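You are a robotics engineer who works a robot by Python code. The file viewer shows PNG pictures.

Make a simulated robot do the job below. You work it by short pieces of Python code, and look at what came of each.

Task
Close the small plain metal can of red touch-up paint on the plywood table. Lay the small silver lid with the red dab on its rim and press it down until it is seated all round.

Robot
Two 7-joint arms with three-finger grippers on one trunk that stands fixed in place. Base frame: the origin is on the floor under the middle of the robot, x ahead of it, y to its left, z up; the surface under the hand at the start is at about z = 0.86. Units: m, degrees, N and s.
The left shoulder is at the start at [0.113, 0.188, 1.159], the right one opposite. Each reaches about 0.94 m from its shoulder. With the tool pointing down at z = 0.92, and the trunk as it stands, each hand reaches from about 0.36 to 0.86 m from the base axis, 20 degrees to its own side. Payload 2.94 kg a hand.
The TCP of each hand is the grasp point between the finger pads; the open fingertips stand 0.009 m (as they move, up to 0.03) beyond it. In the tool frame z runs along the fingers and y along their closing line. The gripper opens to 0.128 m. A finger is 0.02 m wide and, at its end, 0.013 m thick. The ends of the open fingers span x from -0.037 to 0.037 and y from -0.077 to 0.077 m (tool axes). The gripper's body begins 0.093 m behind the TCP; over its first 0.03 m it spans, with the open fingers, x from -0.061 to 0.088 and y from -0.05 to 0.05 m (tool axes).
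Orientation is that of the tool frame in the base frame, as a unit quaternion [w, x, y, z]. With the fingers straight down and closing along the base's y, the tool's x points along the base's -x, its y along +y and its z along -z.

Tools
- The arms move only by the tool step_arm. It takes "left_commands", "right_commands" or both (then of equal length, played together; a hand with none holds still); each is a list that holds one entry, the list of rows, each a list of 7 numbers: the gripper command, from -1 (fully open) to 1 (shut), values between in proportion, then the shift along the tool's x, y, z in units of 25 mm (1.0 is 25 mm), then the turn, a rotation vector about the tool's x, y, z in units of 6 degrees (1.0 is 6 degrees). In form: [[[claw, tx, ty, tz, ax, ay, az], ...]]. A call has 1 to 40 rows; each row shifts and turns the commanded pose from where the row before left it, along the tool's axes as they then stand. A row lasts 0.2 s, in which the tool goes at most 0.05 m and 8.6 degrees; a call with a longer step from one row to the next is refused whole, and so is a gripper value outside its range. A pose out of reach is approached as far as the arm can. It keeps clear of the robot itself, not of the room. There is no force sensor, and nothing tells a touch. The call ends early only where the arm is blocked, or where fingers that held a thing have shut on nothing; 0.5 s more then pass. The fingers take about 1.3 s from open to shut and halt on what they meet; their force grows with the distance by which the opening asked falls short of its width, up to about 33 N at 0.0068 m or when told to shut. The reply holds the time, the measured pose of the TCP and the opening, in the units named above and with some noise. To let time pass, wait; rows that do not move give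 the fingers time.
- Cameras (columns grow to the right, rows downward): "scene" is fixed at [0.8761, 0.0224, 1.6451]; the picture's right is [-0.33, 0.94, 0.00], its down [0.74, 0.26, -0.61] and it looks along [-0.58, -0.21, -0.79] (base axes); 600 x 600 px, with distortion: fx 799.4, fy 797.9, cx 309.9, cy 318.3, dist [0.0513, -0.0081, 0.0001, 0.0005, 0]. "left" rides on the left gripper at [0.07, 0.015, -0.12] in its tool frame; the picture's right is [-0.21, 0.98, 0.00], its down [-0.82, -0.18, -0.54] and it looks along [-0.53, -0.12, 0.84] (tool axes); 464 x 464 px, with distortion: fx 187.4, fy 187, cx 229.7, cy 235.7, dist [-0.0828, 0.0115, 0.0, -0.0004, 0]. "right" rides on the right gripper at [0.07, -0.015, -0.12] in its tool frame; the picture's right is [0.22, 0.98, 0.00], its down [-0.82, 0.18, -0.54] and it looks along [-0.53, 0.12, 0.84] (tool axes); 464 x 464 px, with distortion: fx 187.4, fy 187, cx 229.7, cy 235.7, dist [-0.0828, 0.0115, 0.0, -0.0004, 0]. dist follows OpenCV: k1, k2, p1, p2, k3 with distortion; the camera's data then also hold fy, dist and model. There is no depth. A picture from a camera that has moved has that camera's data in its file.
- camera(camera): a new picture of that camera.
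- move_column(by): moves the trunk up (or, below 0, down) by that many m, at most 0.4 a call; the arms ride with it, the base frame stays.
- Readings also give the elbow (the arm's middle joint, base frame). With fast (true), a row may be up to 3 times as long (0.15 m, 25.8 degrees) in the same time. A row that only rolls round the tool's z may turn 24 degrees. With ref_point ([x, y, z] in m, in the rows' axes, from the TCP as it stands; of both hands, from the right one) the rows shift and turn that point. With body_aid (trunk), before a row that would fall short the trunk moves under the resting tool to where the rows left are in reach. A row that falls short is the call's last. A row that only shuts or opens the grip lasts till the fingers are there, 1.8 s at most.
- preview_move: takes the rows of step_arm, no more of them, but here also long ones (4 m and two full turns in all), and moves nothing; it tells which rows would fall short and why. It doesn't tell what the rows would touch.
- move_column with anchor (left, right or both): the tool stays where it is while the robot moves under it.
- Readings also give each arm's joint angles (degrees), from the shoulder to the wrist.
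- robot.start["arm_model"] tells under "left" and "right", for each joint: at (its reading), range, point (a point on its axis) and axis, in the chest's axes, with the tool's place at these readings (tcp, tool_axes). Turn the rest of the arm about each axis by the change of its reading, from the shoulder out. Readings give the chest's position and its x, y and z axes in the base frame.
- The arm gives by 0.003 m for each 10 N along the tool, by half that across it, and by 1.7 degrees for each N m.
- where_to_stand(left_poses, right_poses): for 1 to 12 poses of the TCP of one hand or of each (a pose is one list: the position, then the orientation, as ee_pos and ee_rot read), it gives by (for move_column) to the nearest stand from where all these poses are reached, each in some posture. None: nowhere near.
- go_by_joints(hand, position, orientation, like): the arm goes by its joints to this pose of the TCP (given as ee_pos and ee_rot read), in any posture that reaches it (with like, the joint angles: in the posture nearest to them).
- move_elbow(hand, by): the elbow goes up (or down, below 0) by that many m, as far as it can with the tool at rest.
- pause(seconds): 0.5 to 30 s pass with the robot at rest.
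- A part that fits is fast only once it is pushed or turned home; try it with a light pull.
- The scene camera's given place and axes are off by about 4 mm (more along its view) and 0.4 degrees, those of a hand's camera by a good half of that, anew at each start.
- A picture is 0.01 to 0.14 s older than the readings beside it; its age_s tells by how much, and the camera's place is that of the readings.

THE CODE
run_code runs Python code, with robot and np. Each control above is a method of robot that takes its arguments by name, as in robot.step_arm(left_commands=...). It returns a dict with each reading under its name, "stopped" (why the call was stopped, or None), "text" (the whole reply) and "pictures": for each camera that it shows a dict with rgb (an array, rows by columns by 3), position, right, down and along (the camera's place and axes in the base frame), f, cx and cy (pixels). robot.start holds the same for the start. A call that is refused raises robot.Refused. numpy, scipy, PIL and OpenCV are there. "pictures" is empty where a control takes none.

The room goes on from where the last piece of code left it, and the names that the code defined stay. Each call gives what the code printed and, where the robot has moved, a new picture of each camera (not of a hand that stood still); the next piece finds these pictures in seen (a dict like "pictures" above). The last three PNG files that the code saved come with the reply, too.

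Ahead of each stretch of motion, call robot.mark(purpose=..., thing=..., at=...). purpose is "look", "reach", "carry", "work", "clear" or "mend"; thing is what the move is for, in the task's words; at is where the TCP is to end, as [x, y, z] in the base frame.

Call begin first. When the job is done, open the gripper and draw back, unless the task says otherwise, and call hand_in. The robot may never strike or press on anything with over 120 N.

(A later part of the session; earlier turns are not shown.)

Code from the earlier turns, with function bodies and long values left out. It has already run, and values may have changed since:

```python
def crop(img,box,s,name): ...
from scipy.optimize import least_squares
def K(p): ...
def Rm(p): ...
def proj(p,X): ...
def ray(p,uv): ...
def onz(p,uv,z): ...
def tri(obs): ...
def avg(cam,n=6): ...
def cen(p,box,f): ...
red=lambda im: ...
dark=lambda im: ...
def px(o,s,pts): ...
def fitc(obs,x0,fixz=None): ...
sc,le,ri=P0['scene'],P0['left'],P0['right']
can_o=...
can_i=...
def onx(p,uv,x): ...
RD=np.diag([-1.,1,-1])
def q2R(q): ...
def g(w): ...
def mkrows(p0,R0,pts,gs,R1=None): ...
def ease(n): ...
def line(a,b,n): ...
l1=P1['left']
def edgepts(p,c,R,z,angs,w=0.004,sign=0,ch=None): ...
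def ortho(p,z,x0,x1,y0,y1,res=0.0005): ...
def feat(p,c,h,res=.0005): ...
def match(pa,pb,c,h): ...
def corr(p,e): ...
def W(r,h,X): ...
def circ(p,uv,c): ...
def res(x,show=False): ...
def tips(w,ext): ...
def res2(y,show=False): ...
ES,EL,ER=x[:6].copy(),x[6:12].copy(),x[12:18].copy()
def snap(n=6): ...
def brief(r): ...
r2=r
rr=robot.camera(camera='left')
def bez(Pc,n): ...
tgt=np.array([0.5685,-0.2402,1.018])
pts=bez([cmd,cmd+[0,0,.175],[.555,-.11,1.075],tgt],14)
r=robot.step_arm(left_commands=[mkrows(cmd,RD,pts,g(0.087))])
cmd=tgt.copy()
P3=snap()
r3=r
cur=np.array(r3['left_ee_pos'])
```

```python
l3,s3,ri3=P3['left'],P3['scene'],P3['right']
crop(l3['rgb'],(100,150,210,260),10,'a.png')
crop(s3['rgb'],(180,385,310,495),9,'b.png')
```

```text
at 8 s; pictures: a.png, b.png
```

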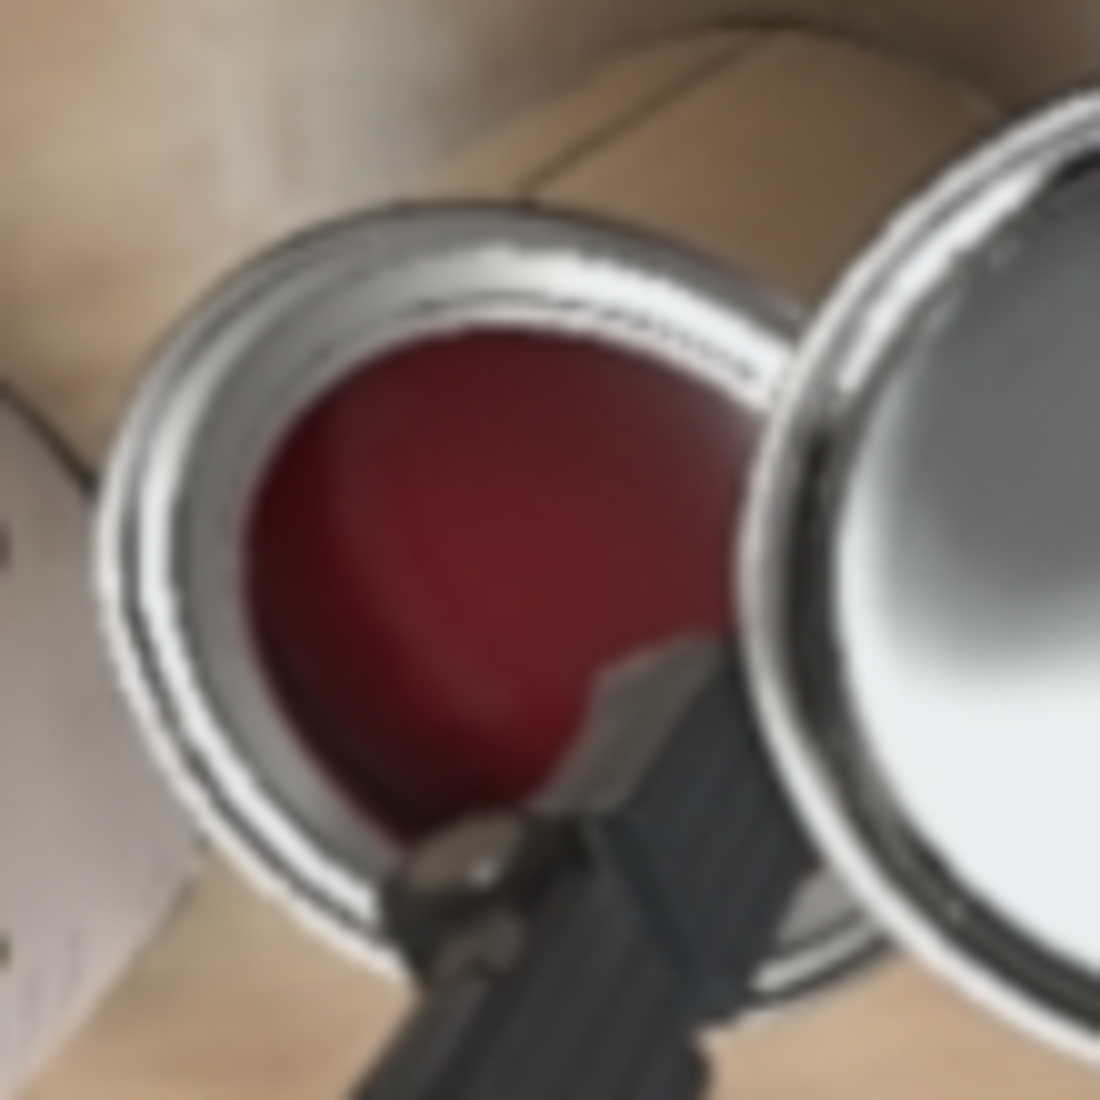

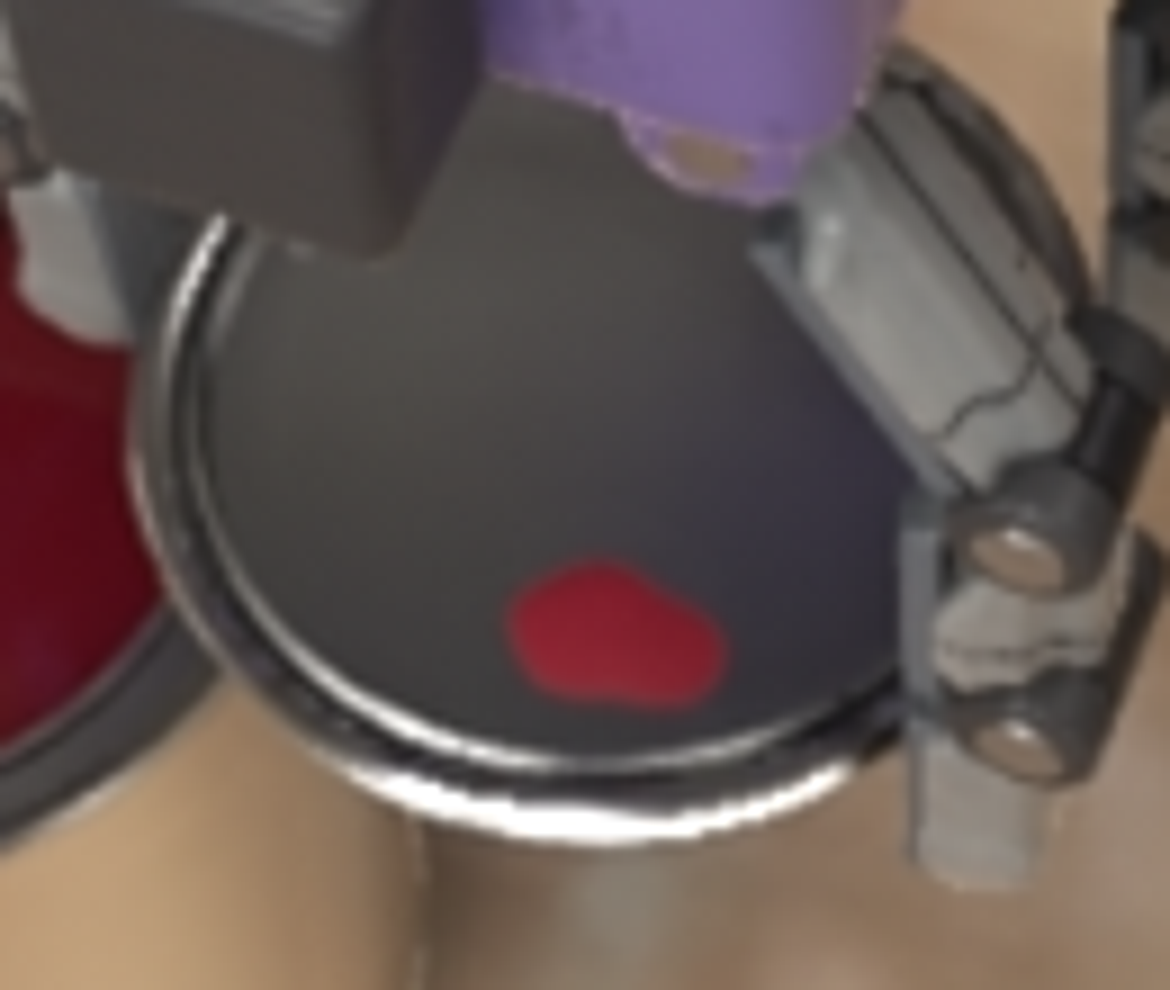

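```python
SC=corr(sc,ES);RI=corr(ri,ER)
co3=px((100,150),10,[(450,198),(620,222),(780,300),(300,228),(180,320),(110,460),(93,560),(125,715),(210,850),(300,930),(390,985),(780,1012),(880,965)])
ci3=px((100,150),10,[(510,326),(640,345),(740,400),(400,340),(300,405),(243,550),(275,690),(370,830)])
lid3=px((132,120),6,[(610,198),(770,238),(890,338),(957,520),(915,680),(790,800),(610,847),(430,805),(300,690),(249,520),(297,348),(430,240)])
lid3s=px((180,385),9,[(205,220),(150,330),(127,450),(155,570),(220,675),(340,780),(600,846),(740,825),(850,778),(905,45),(1010,140),(1085,280)])
c0=[.57,-.24,.978,.05]
print('can',fitc([(SC,can_o[0][1]),(l3,co3)],c0),fitc([(SC,can_o[0][1]),(l3,co3),(RI,can_o[1][1])],c0))
z=fitc([(SC,can_o[0][1]),(l3,co3)],c0)[0][2]
print(fitc([(SC,can_o[0][1])],c0,z),fitc([(l3,co3)],c0,z))
print('can_i',fitc([(SC,can_i[0][1]),(l3,ci3)],c0))
c1=[.56,-.15,1.03,.047]
f=fitc([(s3,lid3s),(l3,lid3)],c1);print('lid',f,fitc([(s3,lid3s)],c1,f[0][2]),fitc([(l3,lid3)],c1,f[0][2]))
print(f[0][:3]-cur, f[0][:3]-l3['position'])
def fit3(obs,x0):
    def r(x):
        n=np.array([x[4],x[5],1.]);n/=np.linalg.norm(n);o=[]
        for p,uv in obs:
            d=ray(p,uv);t=((x[:3]-p['position'])@n)/(d@n);X=p['position']+d*t[:,None];o.append(np.linalg.norm(X-x[:3],axis=1)-x[3])
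        return np.concatenate(o)
    s=least_squares(r,np.r_[x0,0,0]);return s.x[:4].round(4),np.degrees(s.x[4:]).round(1),np.std(s.fun).round(5)
print(fit3([(s3,lid3s),(l3,lid3)],c1))
print(tri([(s3,cen(s3,(232,443,265,468),red)),(l3,cen(l3,(232,222,265,246),lambda im:im[...,0]-im[...,1]>25))]))
```

```text
can (array([ 0.57  , -0.2387,  0.9806,  0.0522]), np.float64(0.00074)) (array([ 0.5697, -0.2392,  0.9797,  0.0522]), np.float64(0.00099))
(array([ 0.5702, -0.2384,  0.978 ,  0.0522]), np.float64(0.00058)) (array([ 0.5698, -0.2393,  0.978 ,  0.0521]), np.float64(0.00075))
can_i (array([ 0.5699, -0.2381,  0.9762,  0.0384]), np.float64(0.00041))
lid (array([ 0.5629, -0.1492,  1.0299,  0.0476]), np.float64(0.00053)) (array([ 0.5631, -0.1488,  1.0277,  0.0474]), np.float64(0.00045)) (array([ 0.5628, -0.1495,  1.0346,  0.0479]), np.float64(0.00036))
[ 0.0017  0.0022 -0.0176] [ 0.0666 -0.0122 -0.1372]
(array([ 0.5628, -0.1493,  1.0296,  0.0477]), array([-0.4, -0.5]), np.float64(0.00052))
(array([ 0.586 , -0.1405,  1.0264]), [array([0.1, 0.1]), array([-0.1,  0.1])])
at 8 s; pictures: none, as the robot has not moved
```

```python
tgt=cur+[.0071,-.0895,-.033]
rows=mkrows(cur,RD,bez([cur,cur+[.003,-.04,-.003],tgt+[0,.008,.018],tgt],7),g(0.087))
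t=robot.preview_move(left_commands=[rows])['text'];print(t)
if 'every row' in t:
    robot.mark(purpose="carry",thing="small silver lid, to the small can's rim",at=tgt.tolist())
    r=robot.step_arm(left_commands=[rows]); print(r['text'])
    P4=snap(); r4=r
    crop(P4['left']['rgb'],(152,125,312,285),7,'a.png')
    crop(P4['scene']['rgb'],(90,365,230,495),8,'b.png')
    crop(P4['right']['rgb'],(180,200,300,320),9,'c.png')
```

```text
every row is in reach
t: 9.5
left_ee_pos: [0.5662, -0.2401, 1.0137]
left_ee_rot: [0.0, -0.001, 1.0, 0.0]
left_opening: 0.0901
left_joint angles: [119.4, 8.1, -47.5, 62.4, 70.6, -112.2, 74.4]
left_elbow: [0.4499, 0.0529, 1.1332]
right_ee_pos: [0.3907, -0.2913, 1.1621]
right_ee_rot: [0.0, 0.0, 1.0, -0.001]
right_opening: 0.1279
right_joint angles: [50.4, 118.6, 14.7, 119.8, -50.6, 102.6, -132.5]
right_elbow: [0.1597, -0.5185, 1.308]
left joints allow a turn about the tool's z of: [40.0, -100.0]
trunk travel left (down, up): [-0.355, 0.193]
chest position: [0.0652, 0.0005, 1.1474]
chest axes: [[0.8503, 0.0, -0.5263], [0.0, 1.0, 0.0001], [0.5263, -0.0001, 0.8503]]
at 10 s; pictures: scene, left, a.png, b.png, c.png
```

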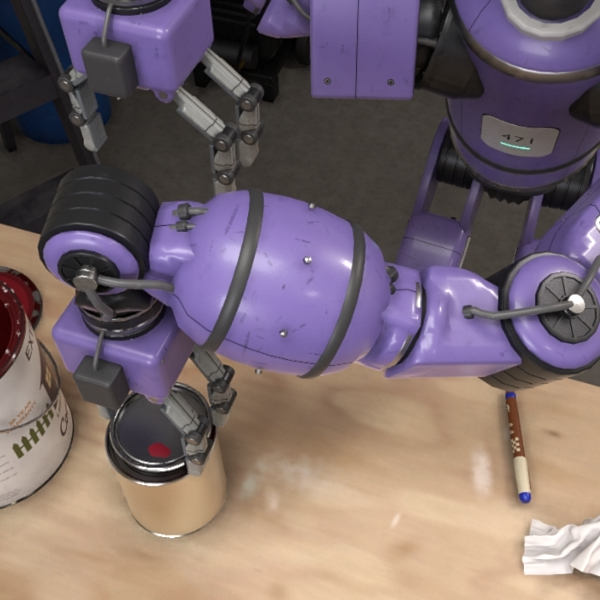

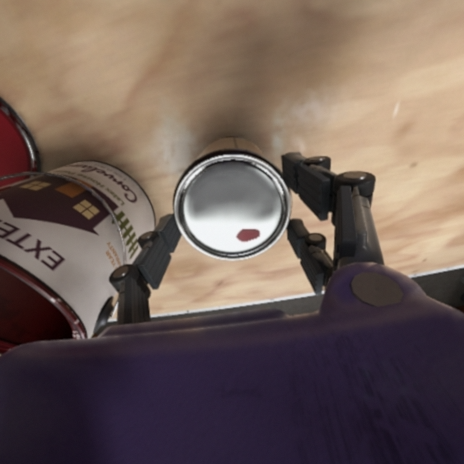

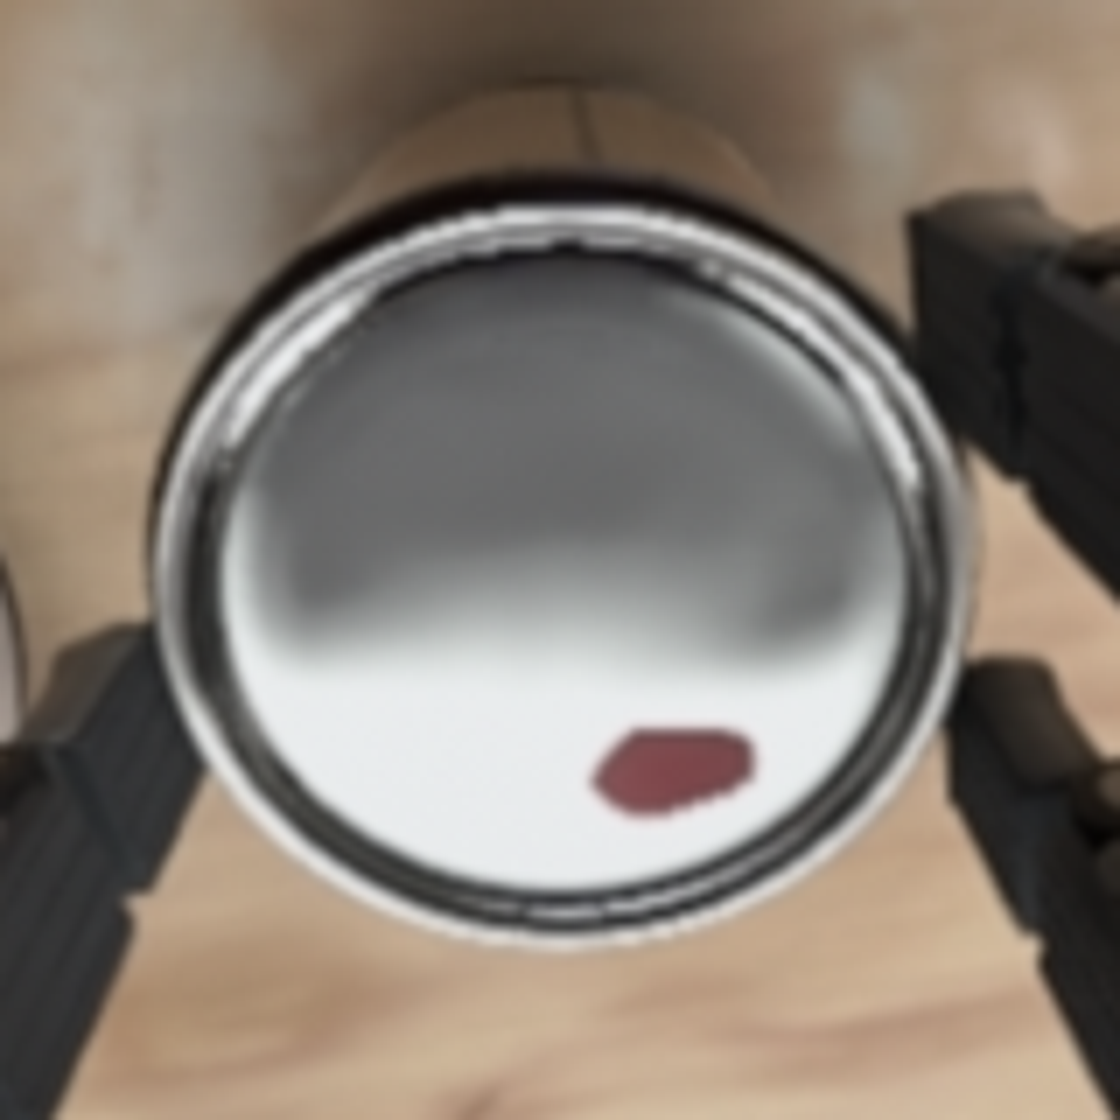

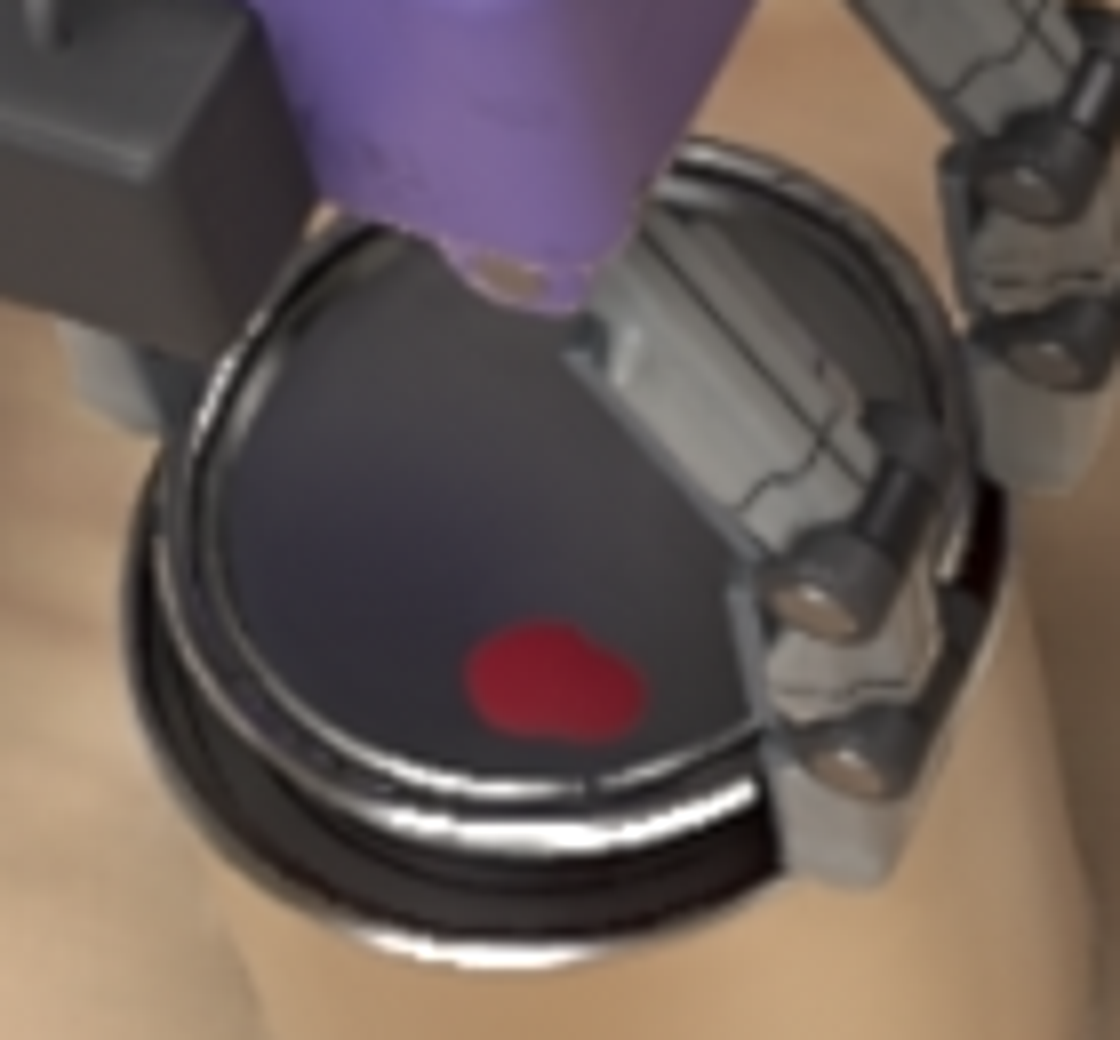

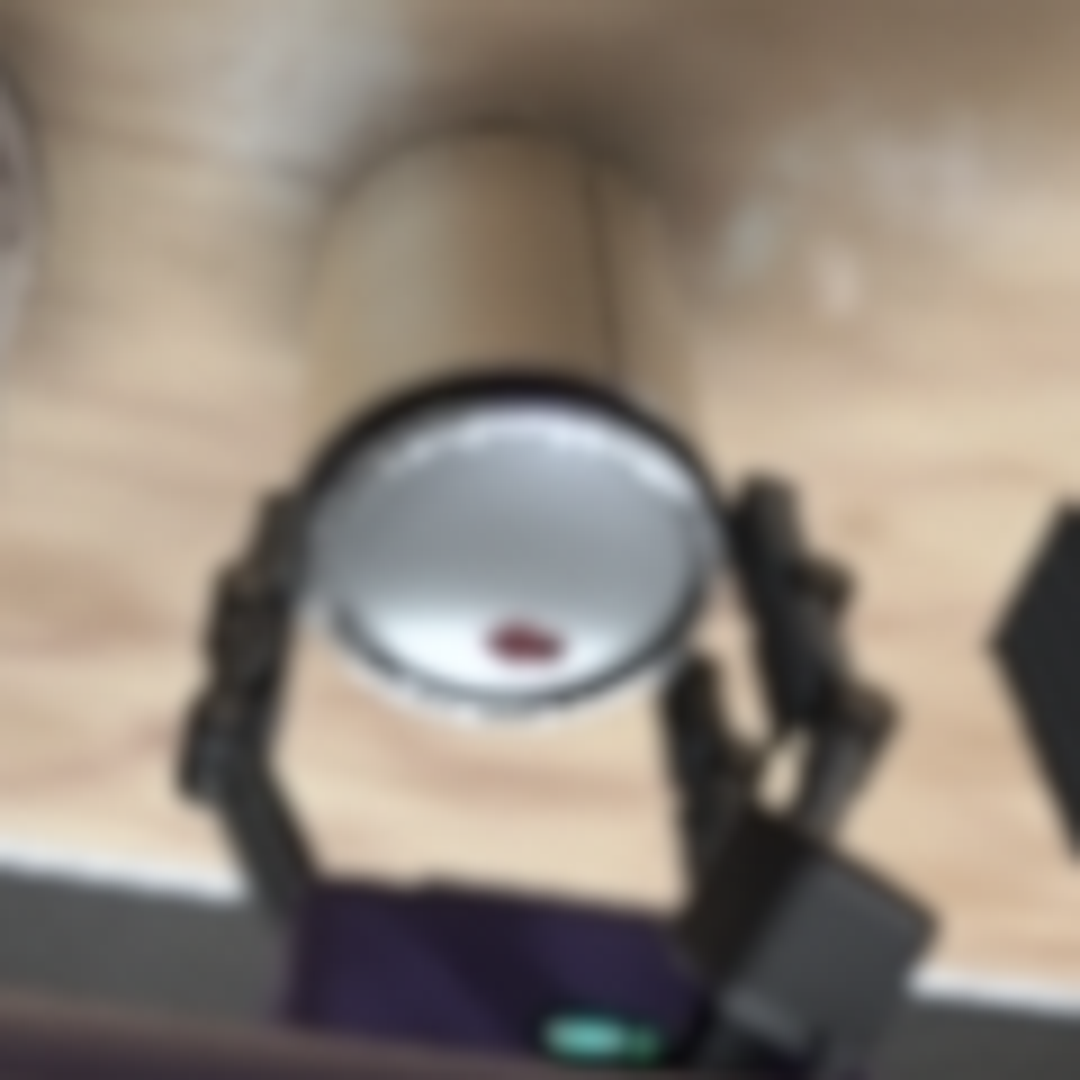

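```python
l4,s4,ri4=P4['left'],P4['scene'],P4['right']
co4=px((152,125),7,[(560,166),(690,184),(790,228),(890,315),(420,186),(320,238),(220,330),(160,450),(145,540)])
lid4s=px((90,365),8,[(700,133),(810,170),(900,240),(958,335),(978,450),(300,250),(215,365),(165,460),(155,550),(200,690),(290,787),(400,840),(540,857),(660,840),(750,805)])
fc=fitc([(SC,can_o[0][1]),(l4,co4)],c0);print('can',fc,fitc([(SC,can_o[0][1])],c0,fc[0][2]),fitc([(l4,co4)],c0,fc[0][2]))
fl=fitc([(s4,lid4s),(l4,lid3)],c0);print('lid',fl,fitc([(s4,lid4s)],c0,fl[0][2]),fitc([(l4,lid3)],c0,fl[0][2]))
print(fc[0]-fl[0], fl[0][:3]-r4['left_ee_pos'],fl[0][:3]-l4['position'])
print(fit3([(s4,lid4s),(l4,lid3)],c0))
print(tri([(s4,cen(s4,(143,438,176,462),red)),(l4,cen(l4,(232,222,265,246),lambda im:im[...,0]-im[...,1]>25))]))
```

```text
can (array([ 0.5701, -0.2388,  0.9802,  0.0521]), np.float64(0.00062)) (array([ 0.57  , -0.2385,  2.1362,  0.0522]), np.float64(0.00058)) (array([ 0.5696, -0.2398,  0.978 ,  0.0514]), np.float64(9e-05))
lid (array([ 0.567 , -0.238 ,  0.9929,  0.0478]), np.float64(0.00084)) (array([ 0.5668, -0.2373,  0.9781,  0.048 ]), np.float64(0.00063)) (array([ 0.5674, -0.239 ,  0.9786,  0.0477]), np.float64(0.00037))
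[ 0.0031 -0.0008 -0.0127  0.0043] [ 0.0008  0.0021 -0.0208] [ 0.0663 -0.0115 -0.1363]
(array([ 0.5671, -0.2378,  0.9936,  0.0476]), array([1.2, 0.6]), np.float64(0.00078))
(array([ 0.5903, -0.2296,  0.9896]), [array([-0.4, -0. ]), array([ 0.4, -0.2])])
at 10 s; pictures: none, as the robot has not moved
```

```python
cur=np.array(r4['left_ee_pos']); tgt=cur+[.003,-.0009,-.007]
robot.mark(purpose="carry",thing="small silver lid, onto the small can's rim",at=tgt.tolist())
rows=mkrows(cur,RD,[cur+[.002,-.0006,-.002],cur+[.003,-.0009,-.005],tgt],g(0.087))
r=robot.step_arm(left_commands=[rows]); brief(r)
P5=snap(); r5=r
def dab(P):
    return tri([(P['scene'],cen(P['scene'],(135,438,180,472),red)),(P['left'],cen(P['left'],(222,195,270,250),lambda im:(im[...,0]-im[...,1]>25)&(im[...,2]>im[...,1]-3)))])
print(dab(P5))
crop(P5['left']['rgb'],(152,125,312,285),7,'a.png')
crop(P5['scene']['rgb'],(90,365,230,495),8,'b.png')
crop(P5['right']['rgb'],(180,200,300,320),9,'c.png')
```

```text
None 10.5 [0.5687, -0.2421, 1.0039] [0.0, -0.001, 1.0, 0.0] 0.0901 [0.4517, 0.0605, 1.1401] [0.3907, -0.2911, 1.1621]
(array([ 0.5928, -0.2307,  0.982 ]), [array([0.1, 0. ]), array([-0.,  0.])])
at 11 s; pictures: scene, left, a.png, b.png, c.png
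```

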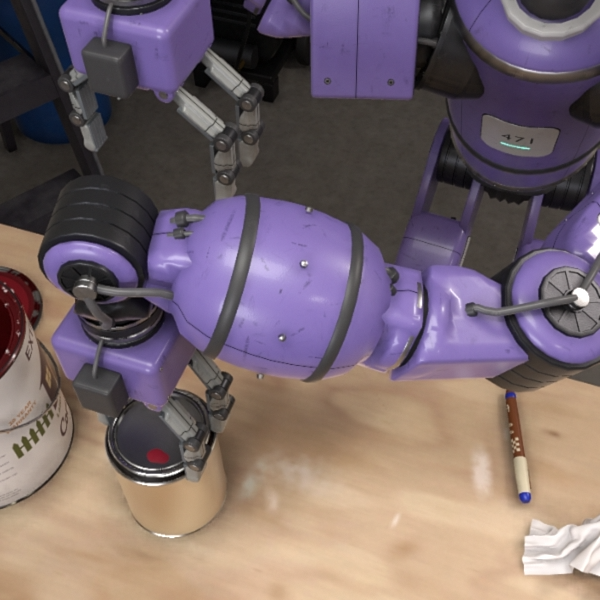

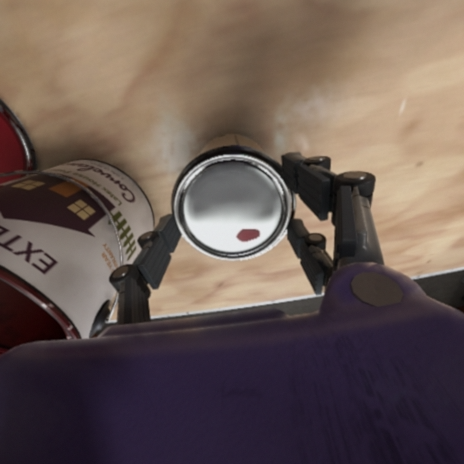

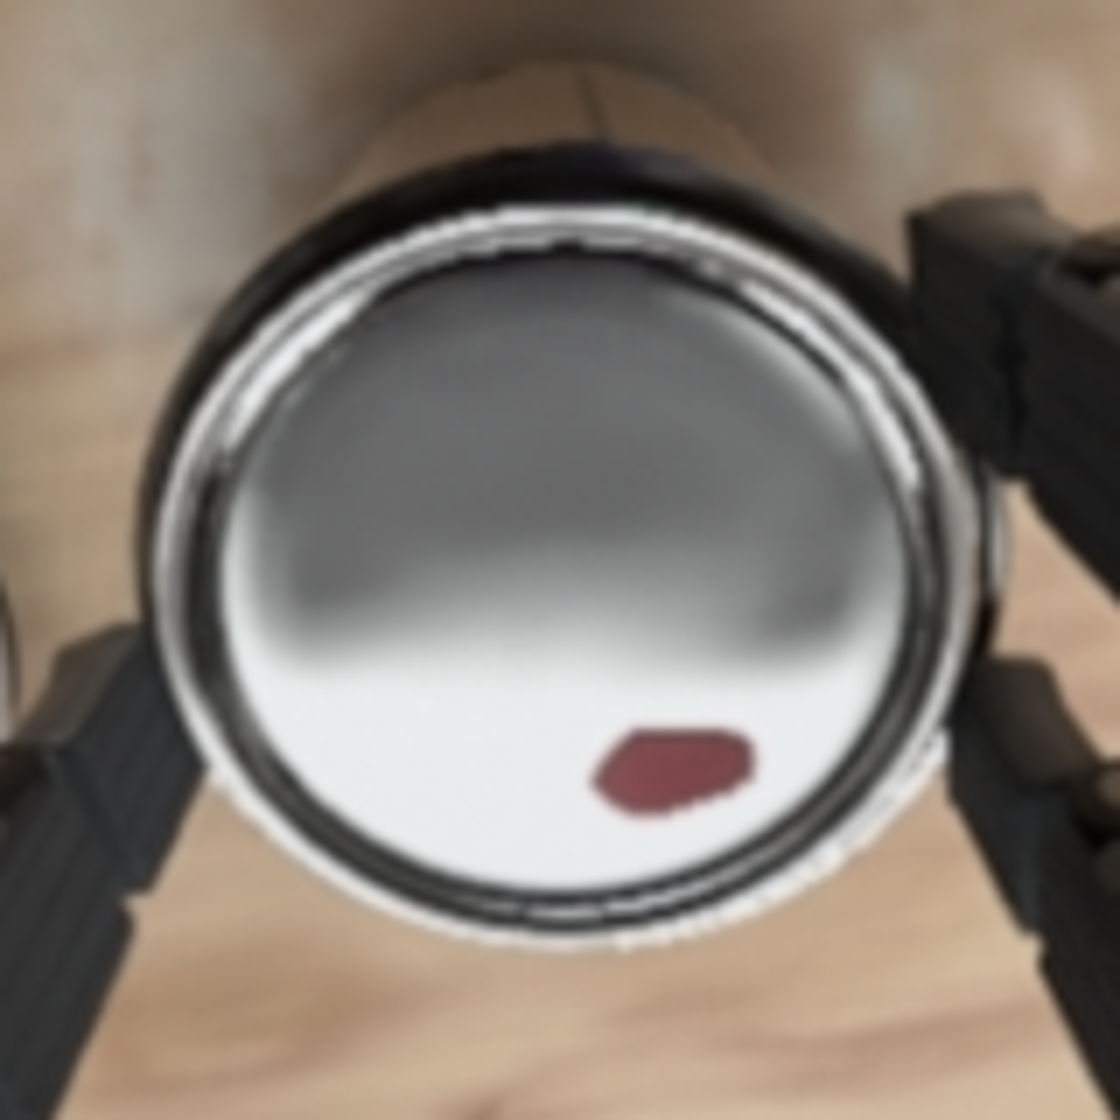

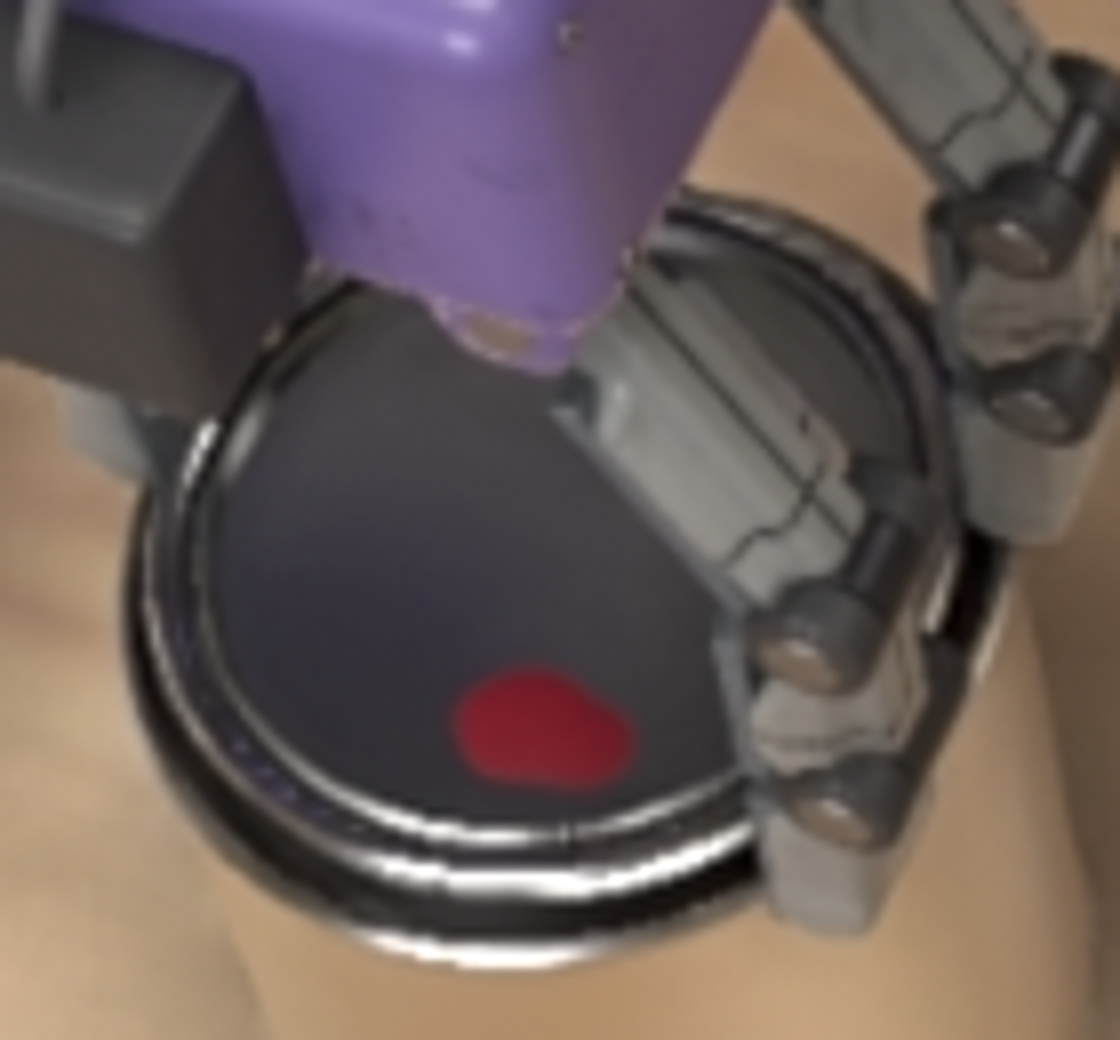

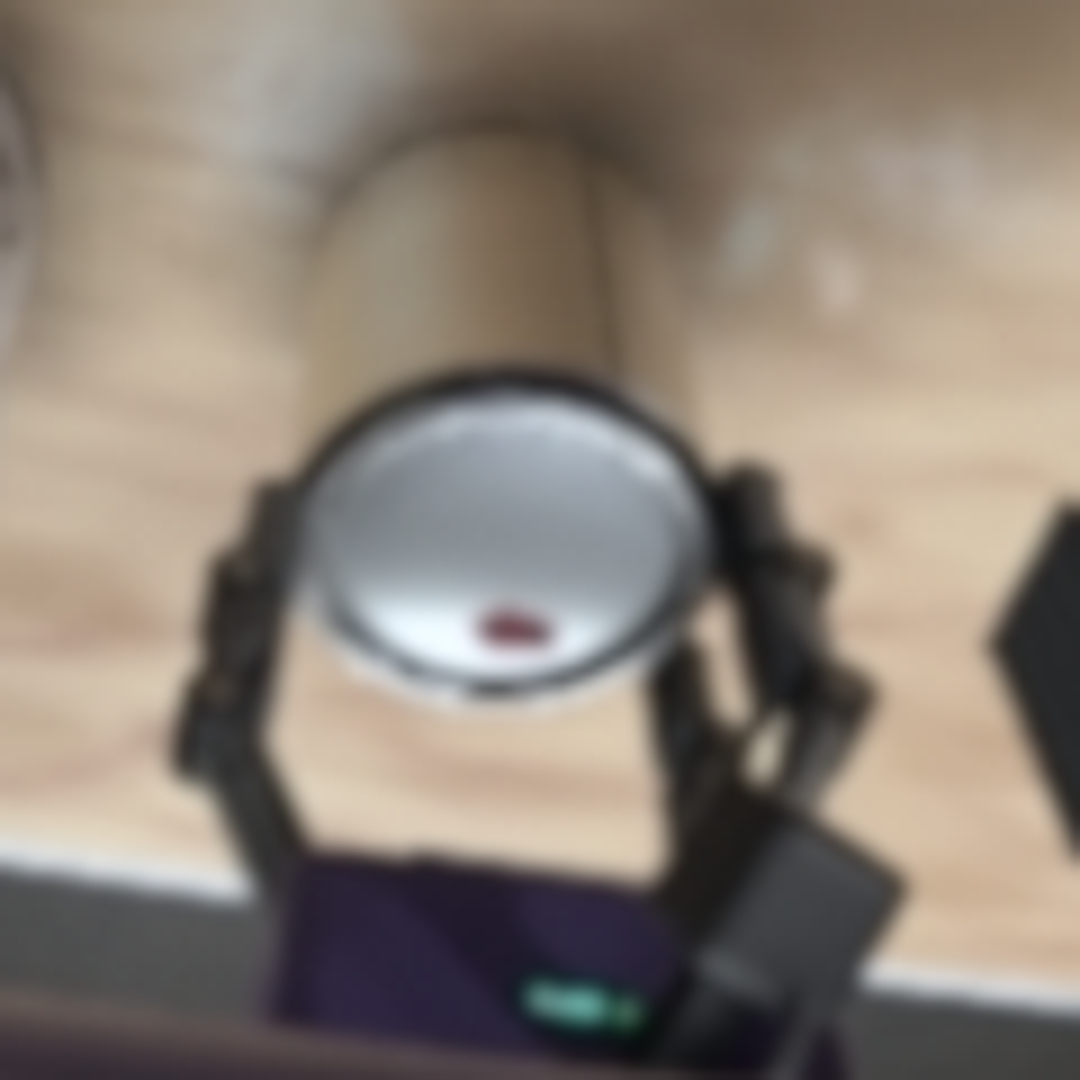

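```python
cmd=tgt.copy()
robot.mark(purpose="clear",thing="small silver lid",at=cmd.tolist())
r=robot.step_arm(left_commands=[[[g(0.108),0,0,0,0,0,0]]]); brief(r)
P6=snap(); r6=r
print(dab(P6),P6['left']['position'],P5['left']['position'])
crop(P6['left']['rgb'],(152,125,312,285),7,'a.png')
crop(P6['scene']['rgb'],(90,365,230,495),8,'b.png')
crop(P6['right']['rgb'],(180,200,300,320),9,'c.png')
```

```text
None 11.5 [0.5687, -0.2421, 1.0039] [0.0, -0.001, 1.0, 0.0] 0.1085 [0.4517, 0.0605, 1.1401] [0.3907, -0.2912, 1.1622]
(array([ 0.5937, -0.2292,  0.9787]), [array([0., 0.]), array([ 0., -0.])]) [ 0.5035 -0.227   1.1211] [ 0.5035 -0.227   1.1211]
at 12 s; pictures: scene, left, a.png, b.png, c.png
```

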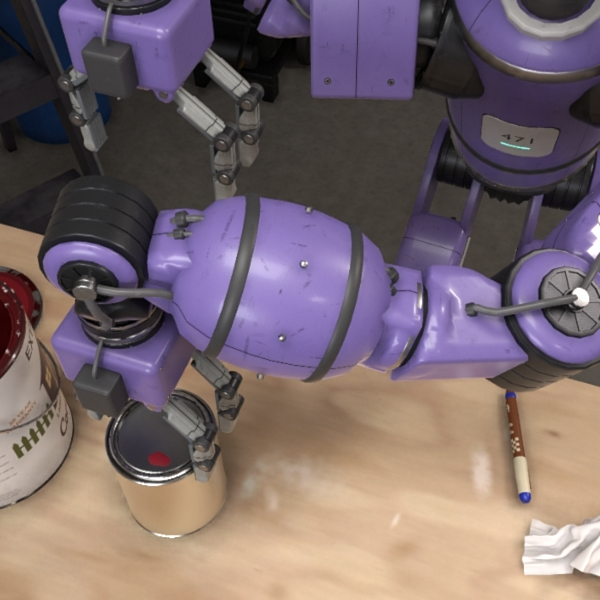

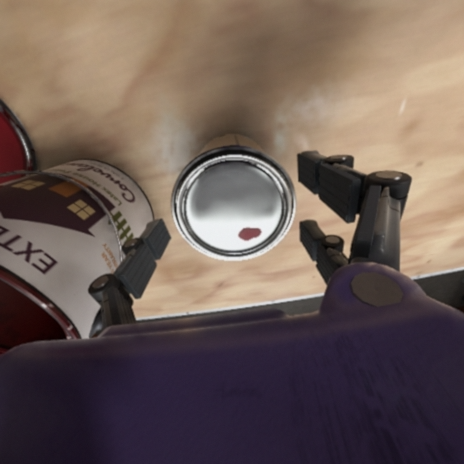

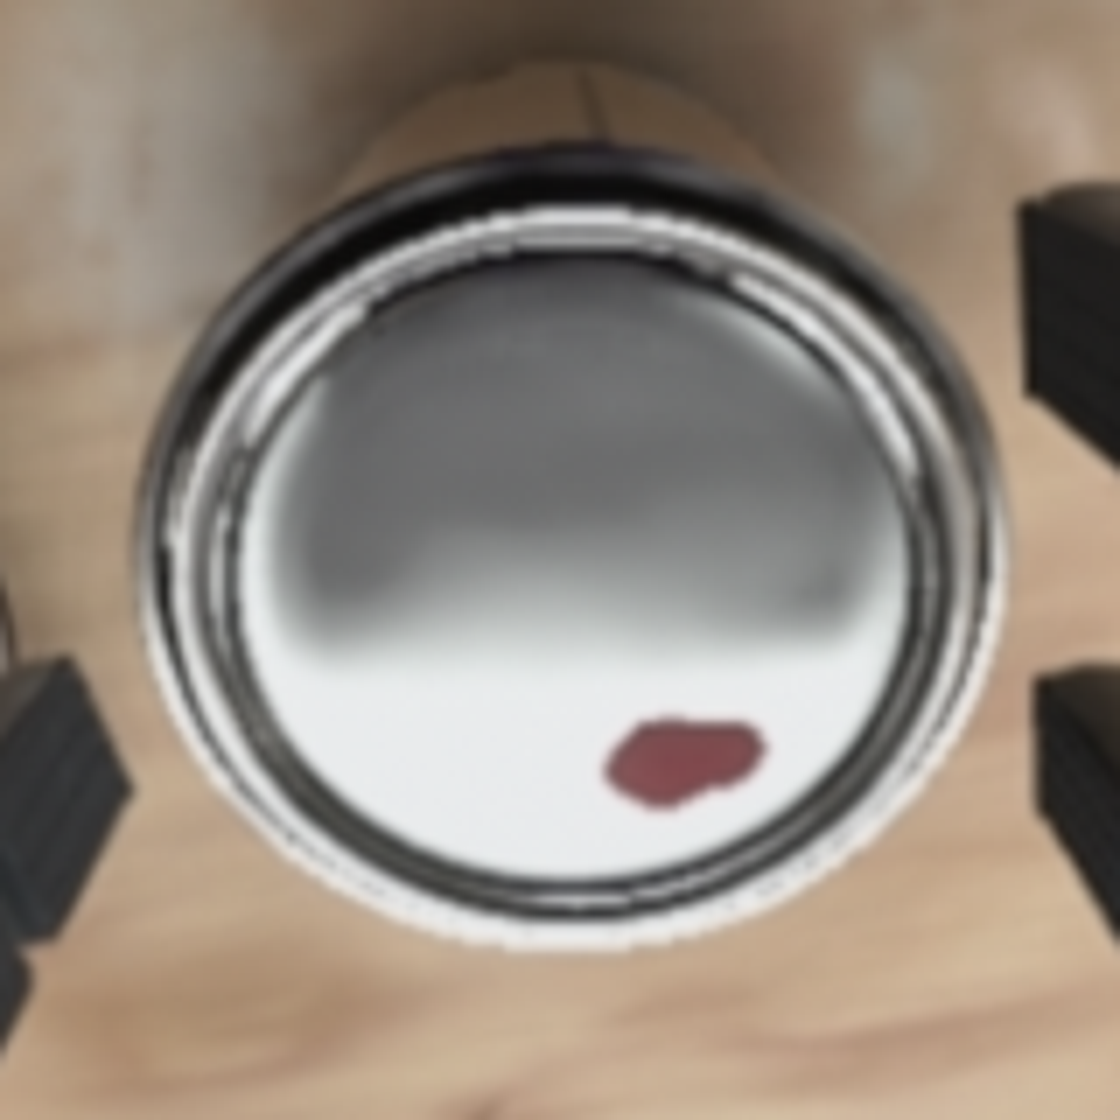

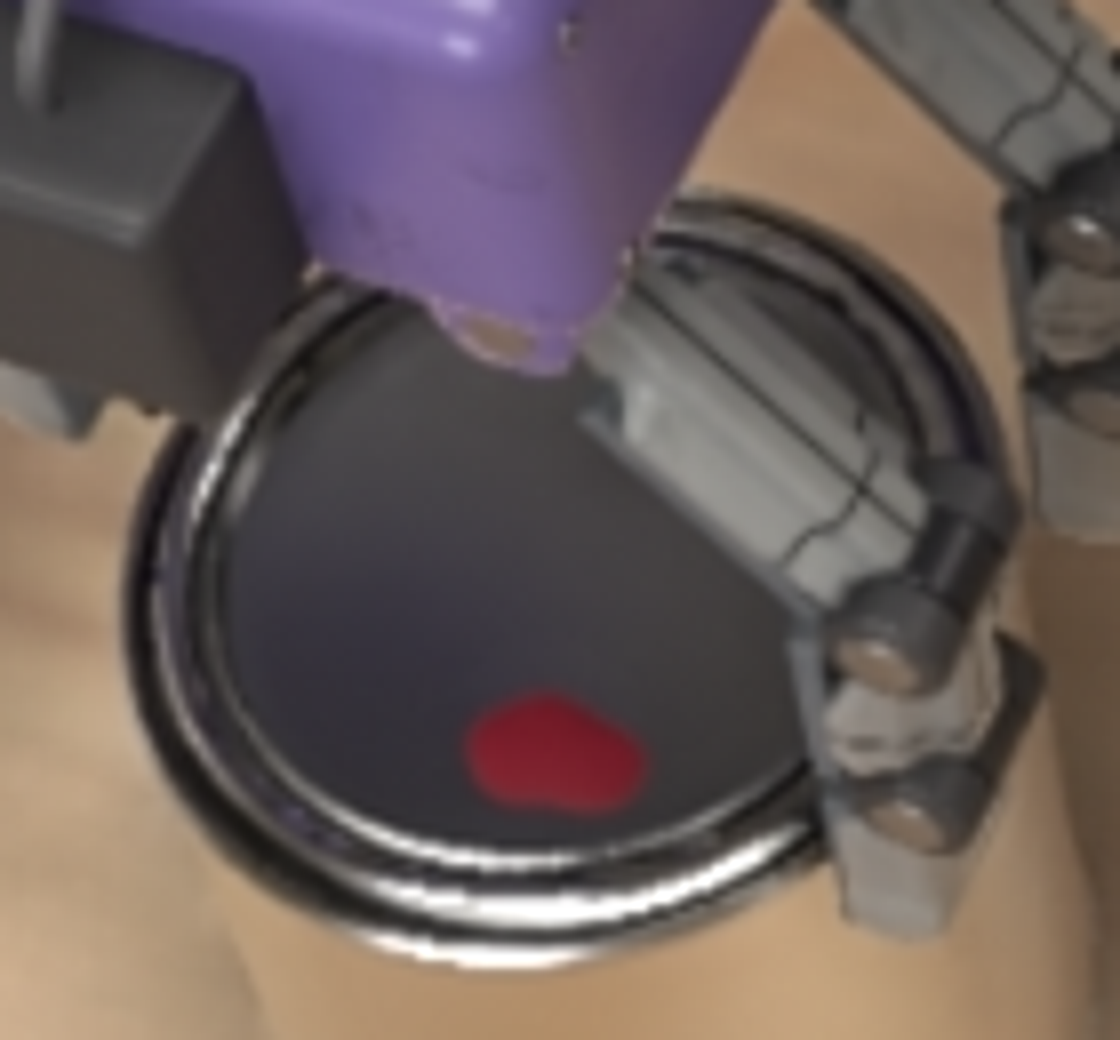

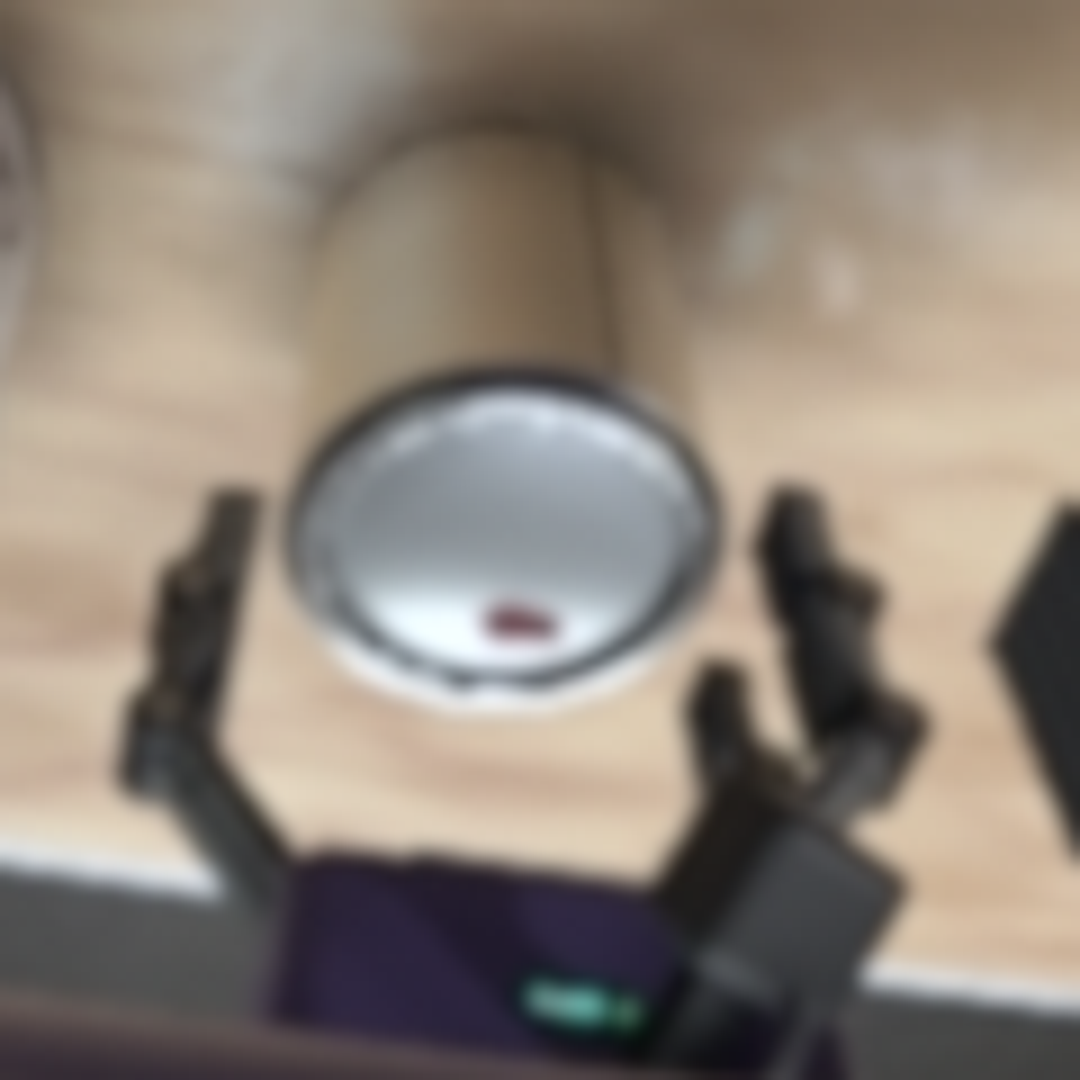

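```python
cur=np.array([0.5692,-0.2415,1.005]); tgt=np.array([0.570,-0.2385,1.022])
pts=line(cur,tgt,3)
rows=mkrows(cur,RD,pts,[g(.108),g(.108),g(.108)])+[[1,0,0,0,0,0,0]]
t=robot.preview_move(left_commands=[rows+[[1,0,0,1.4,0,0,0]]])['text'];print(t)
if 'every row' in t:
    robot.mark(purpose="reach",thing="top of the small silver lid",at=tgt.tolist())
    r=robot.step_arm(left_commands=[rows]); brief(r); cmd=tgt.copy()
    P7=snap(); r7=r; print(P7['left']['position'])
    crop(P7['left']['rgb'],(152,125,312,285),7,'a.png')
    crop(P7['scene']['rgb'],(90,365,230,495),8,'b.png')
    crop(P7['right']['rgb'],(180,200,300,320),9,'c.png')
```

```text
every row is in reach
None 13.8 [0.5694, -0.238, 1.023] [0.0, -0.001, 1.0, 0.0] 0.0001 [0.4557, 0.0603, 1.1505] [0.3906, -0.2912, 1.1622]
[ 0.5025 -0.2235  1.1397]
at 16 s; pictures: scene, left, a.png, b.png, c.png
```

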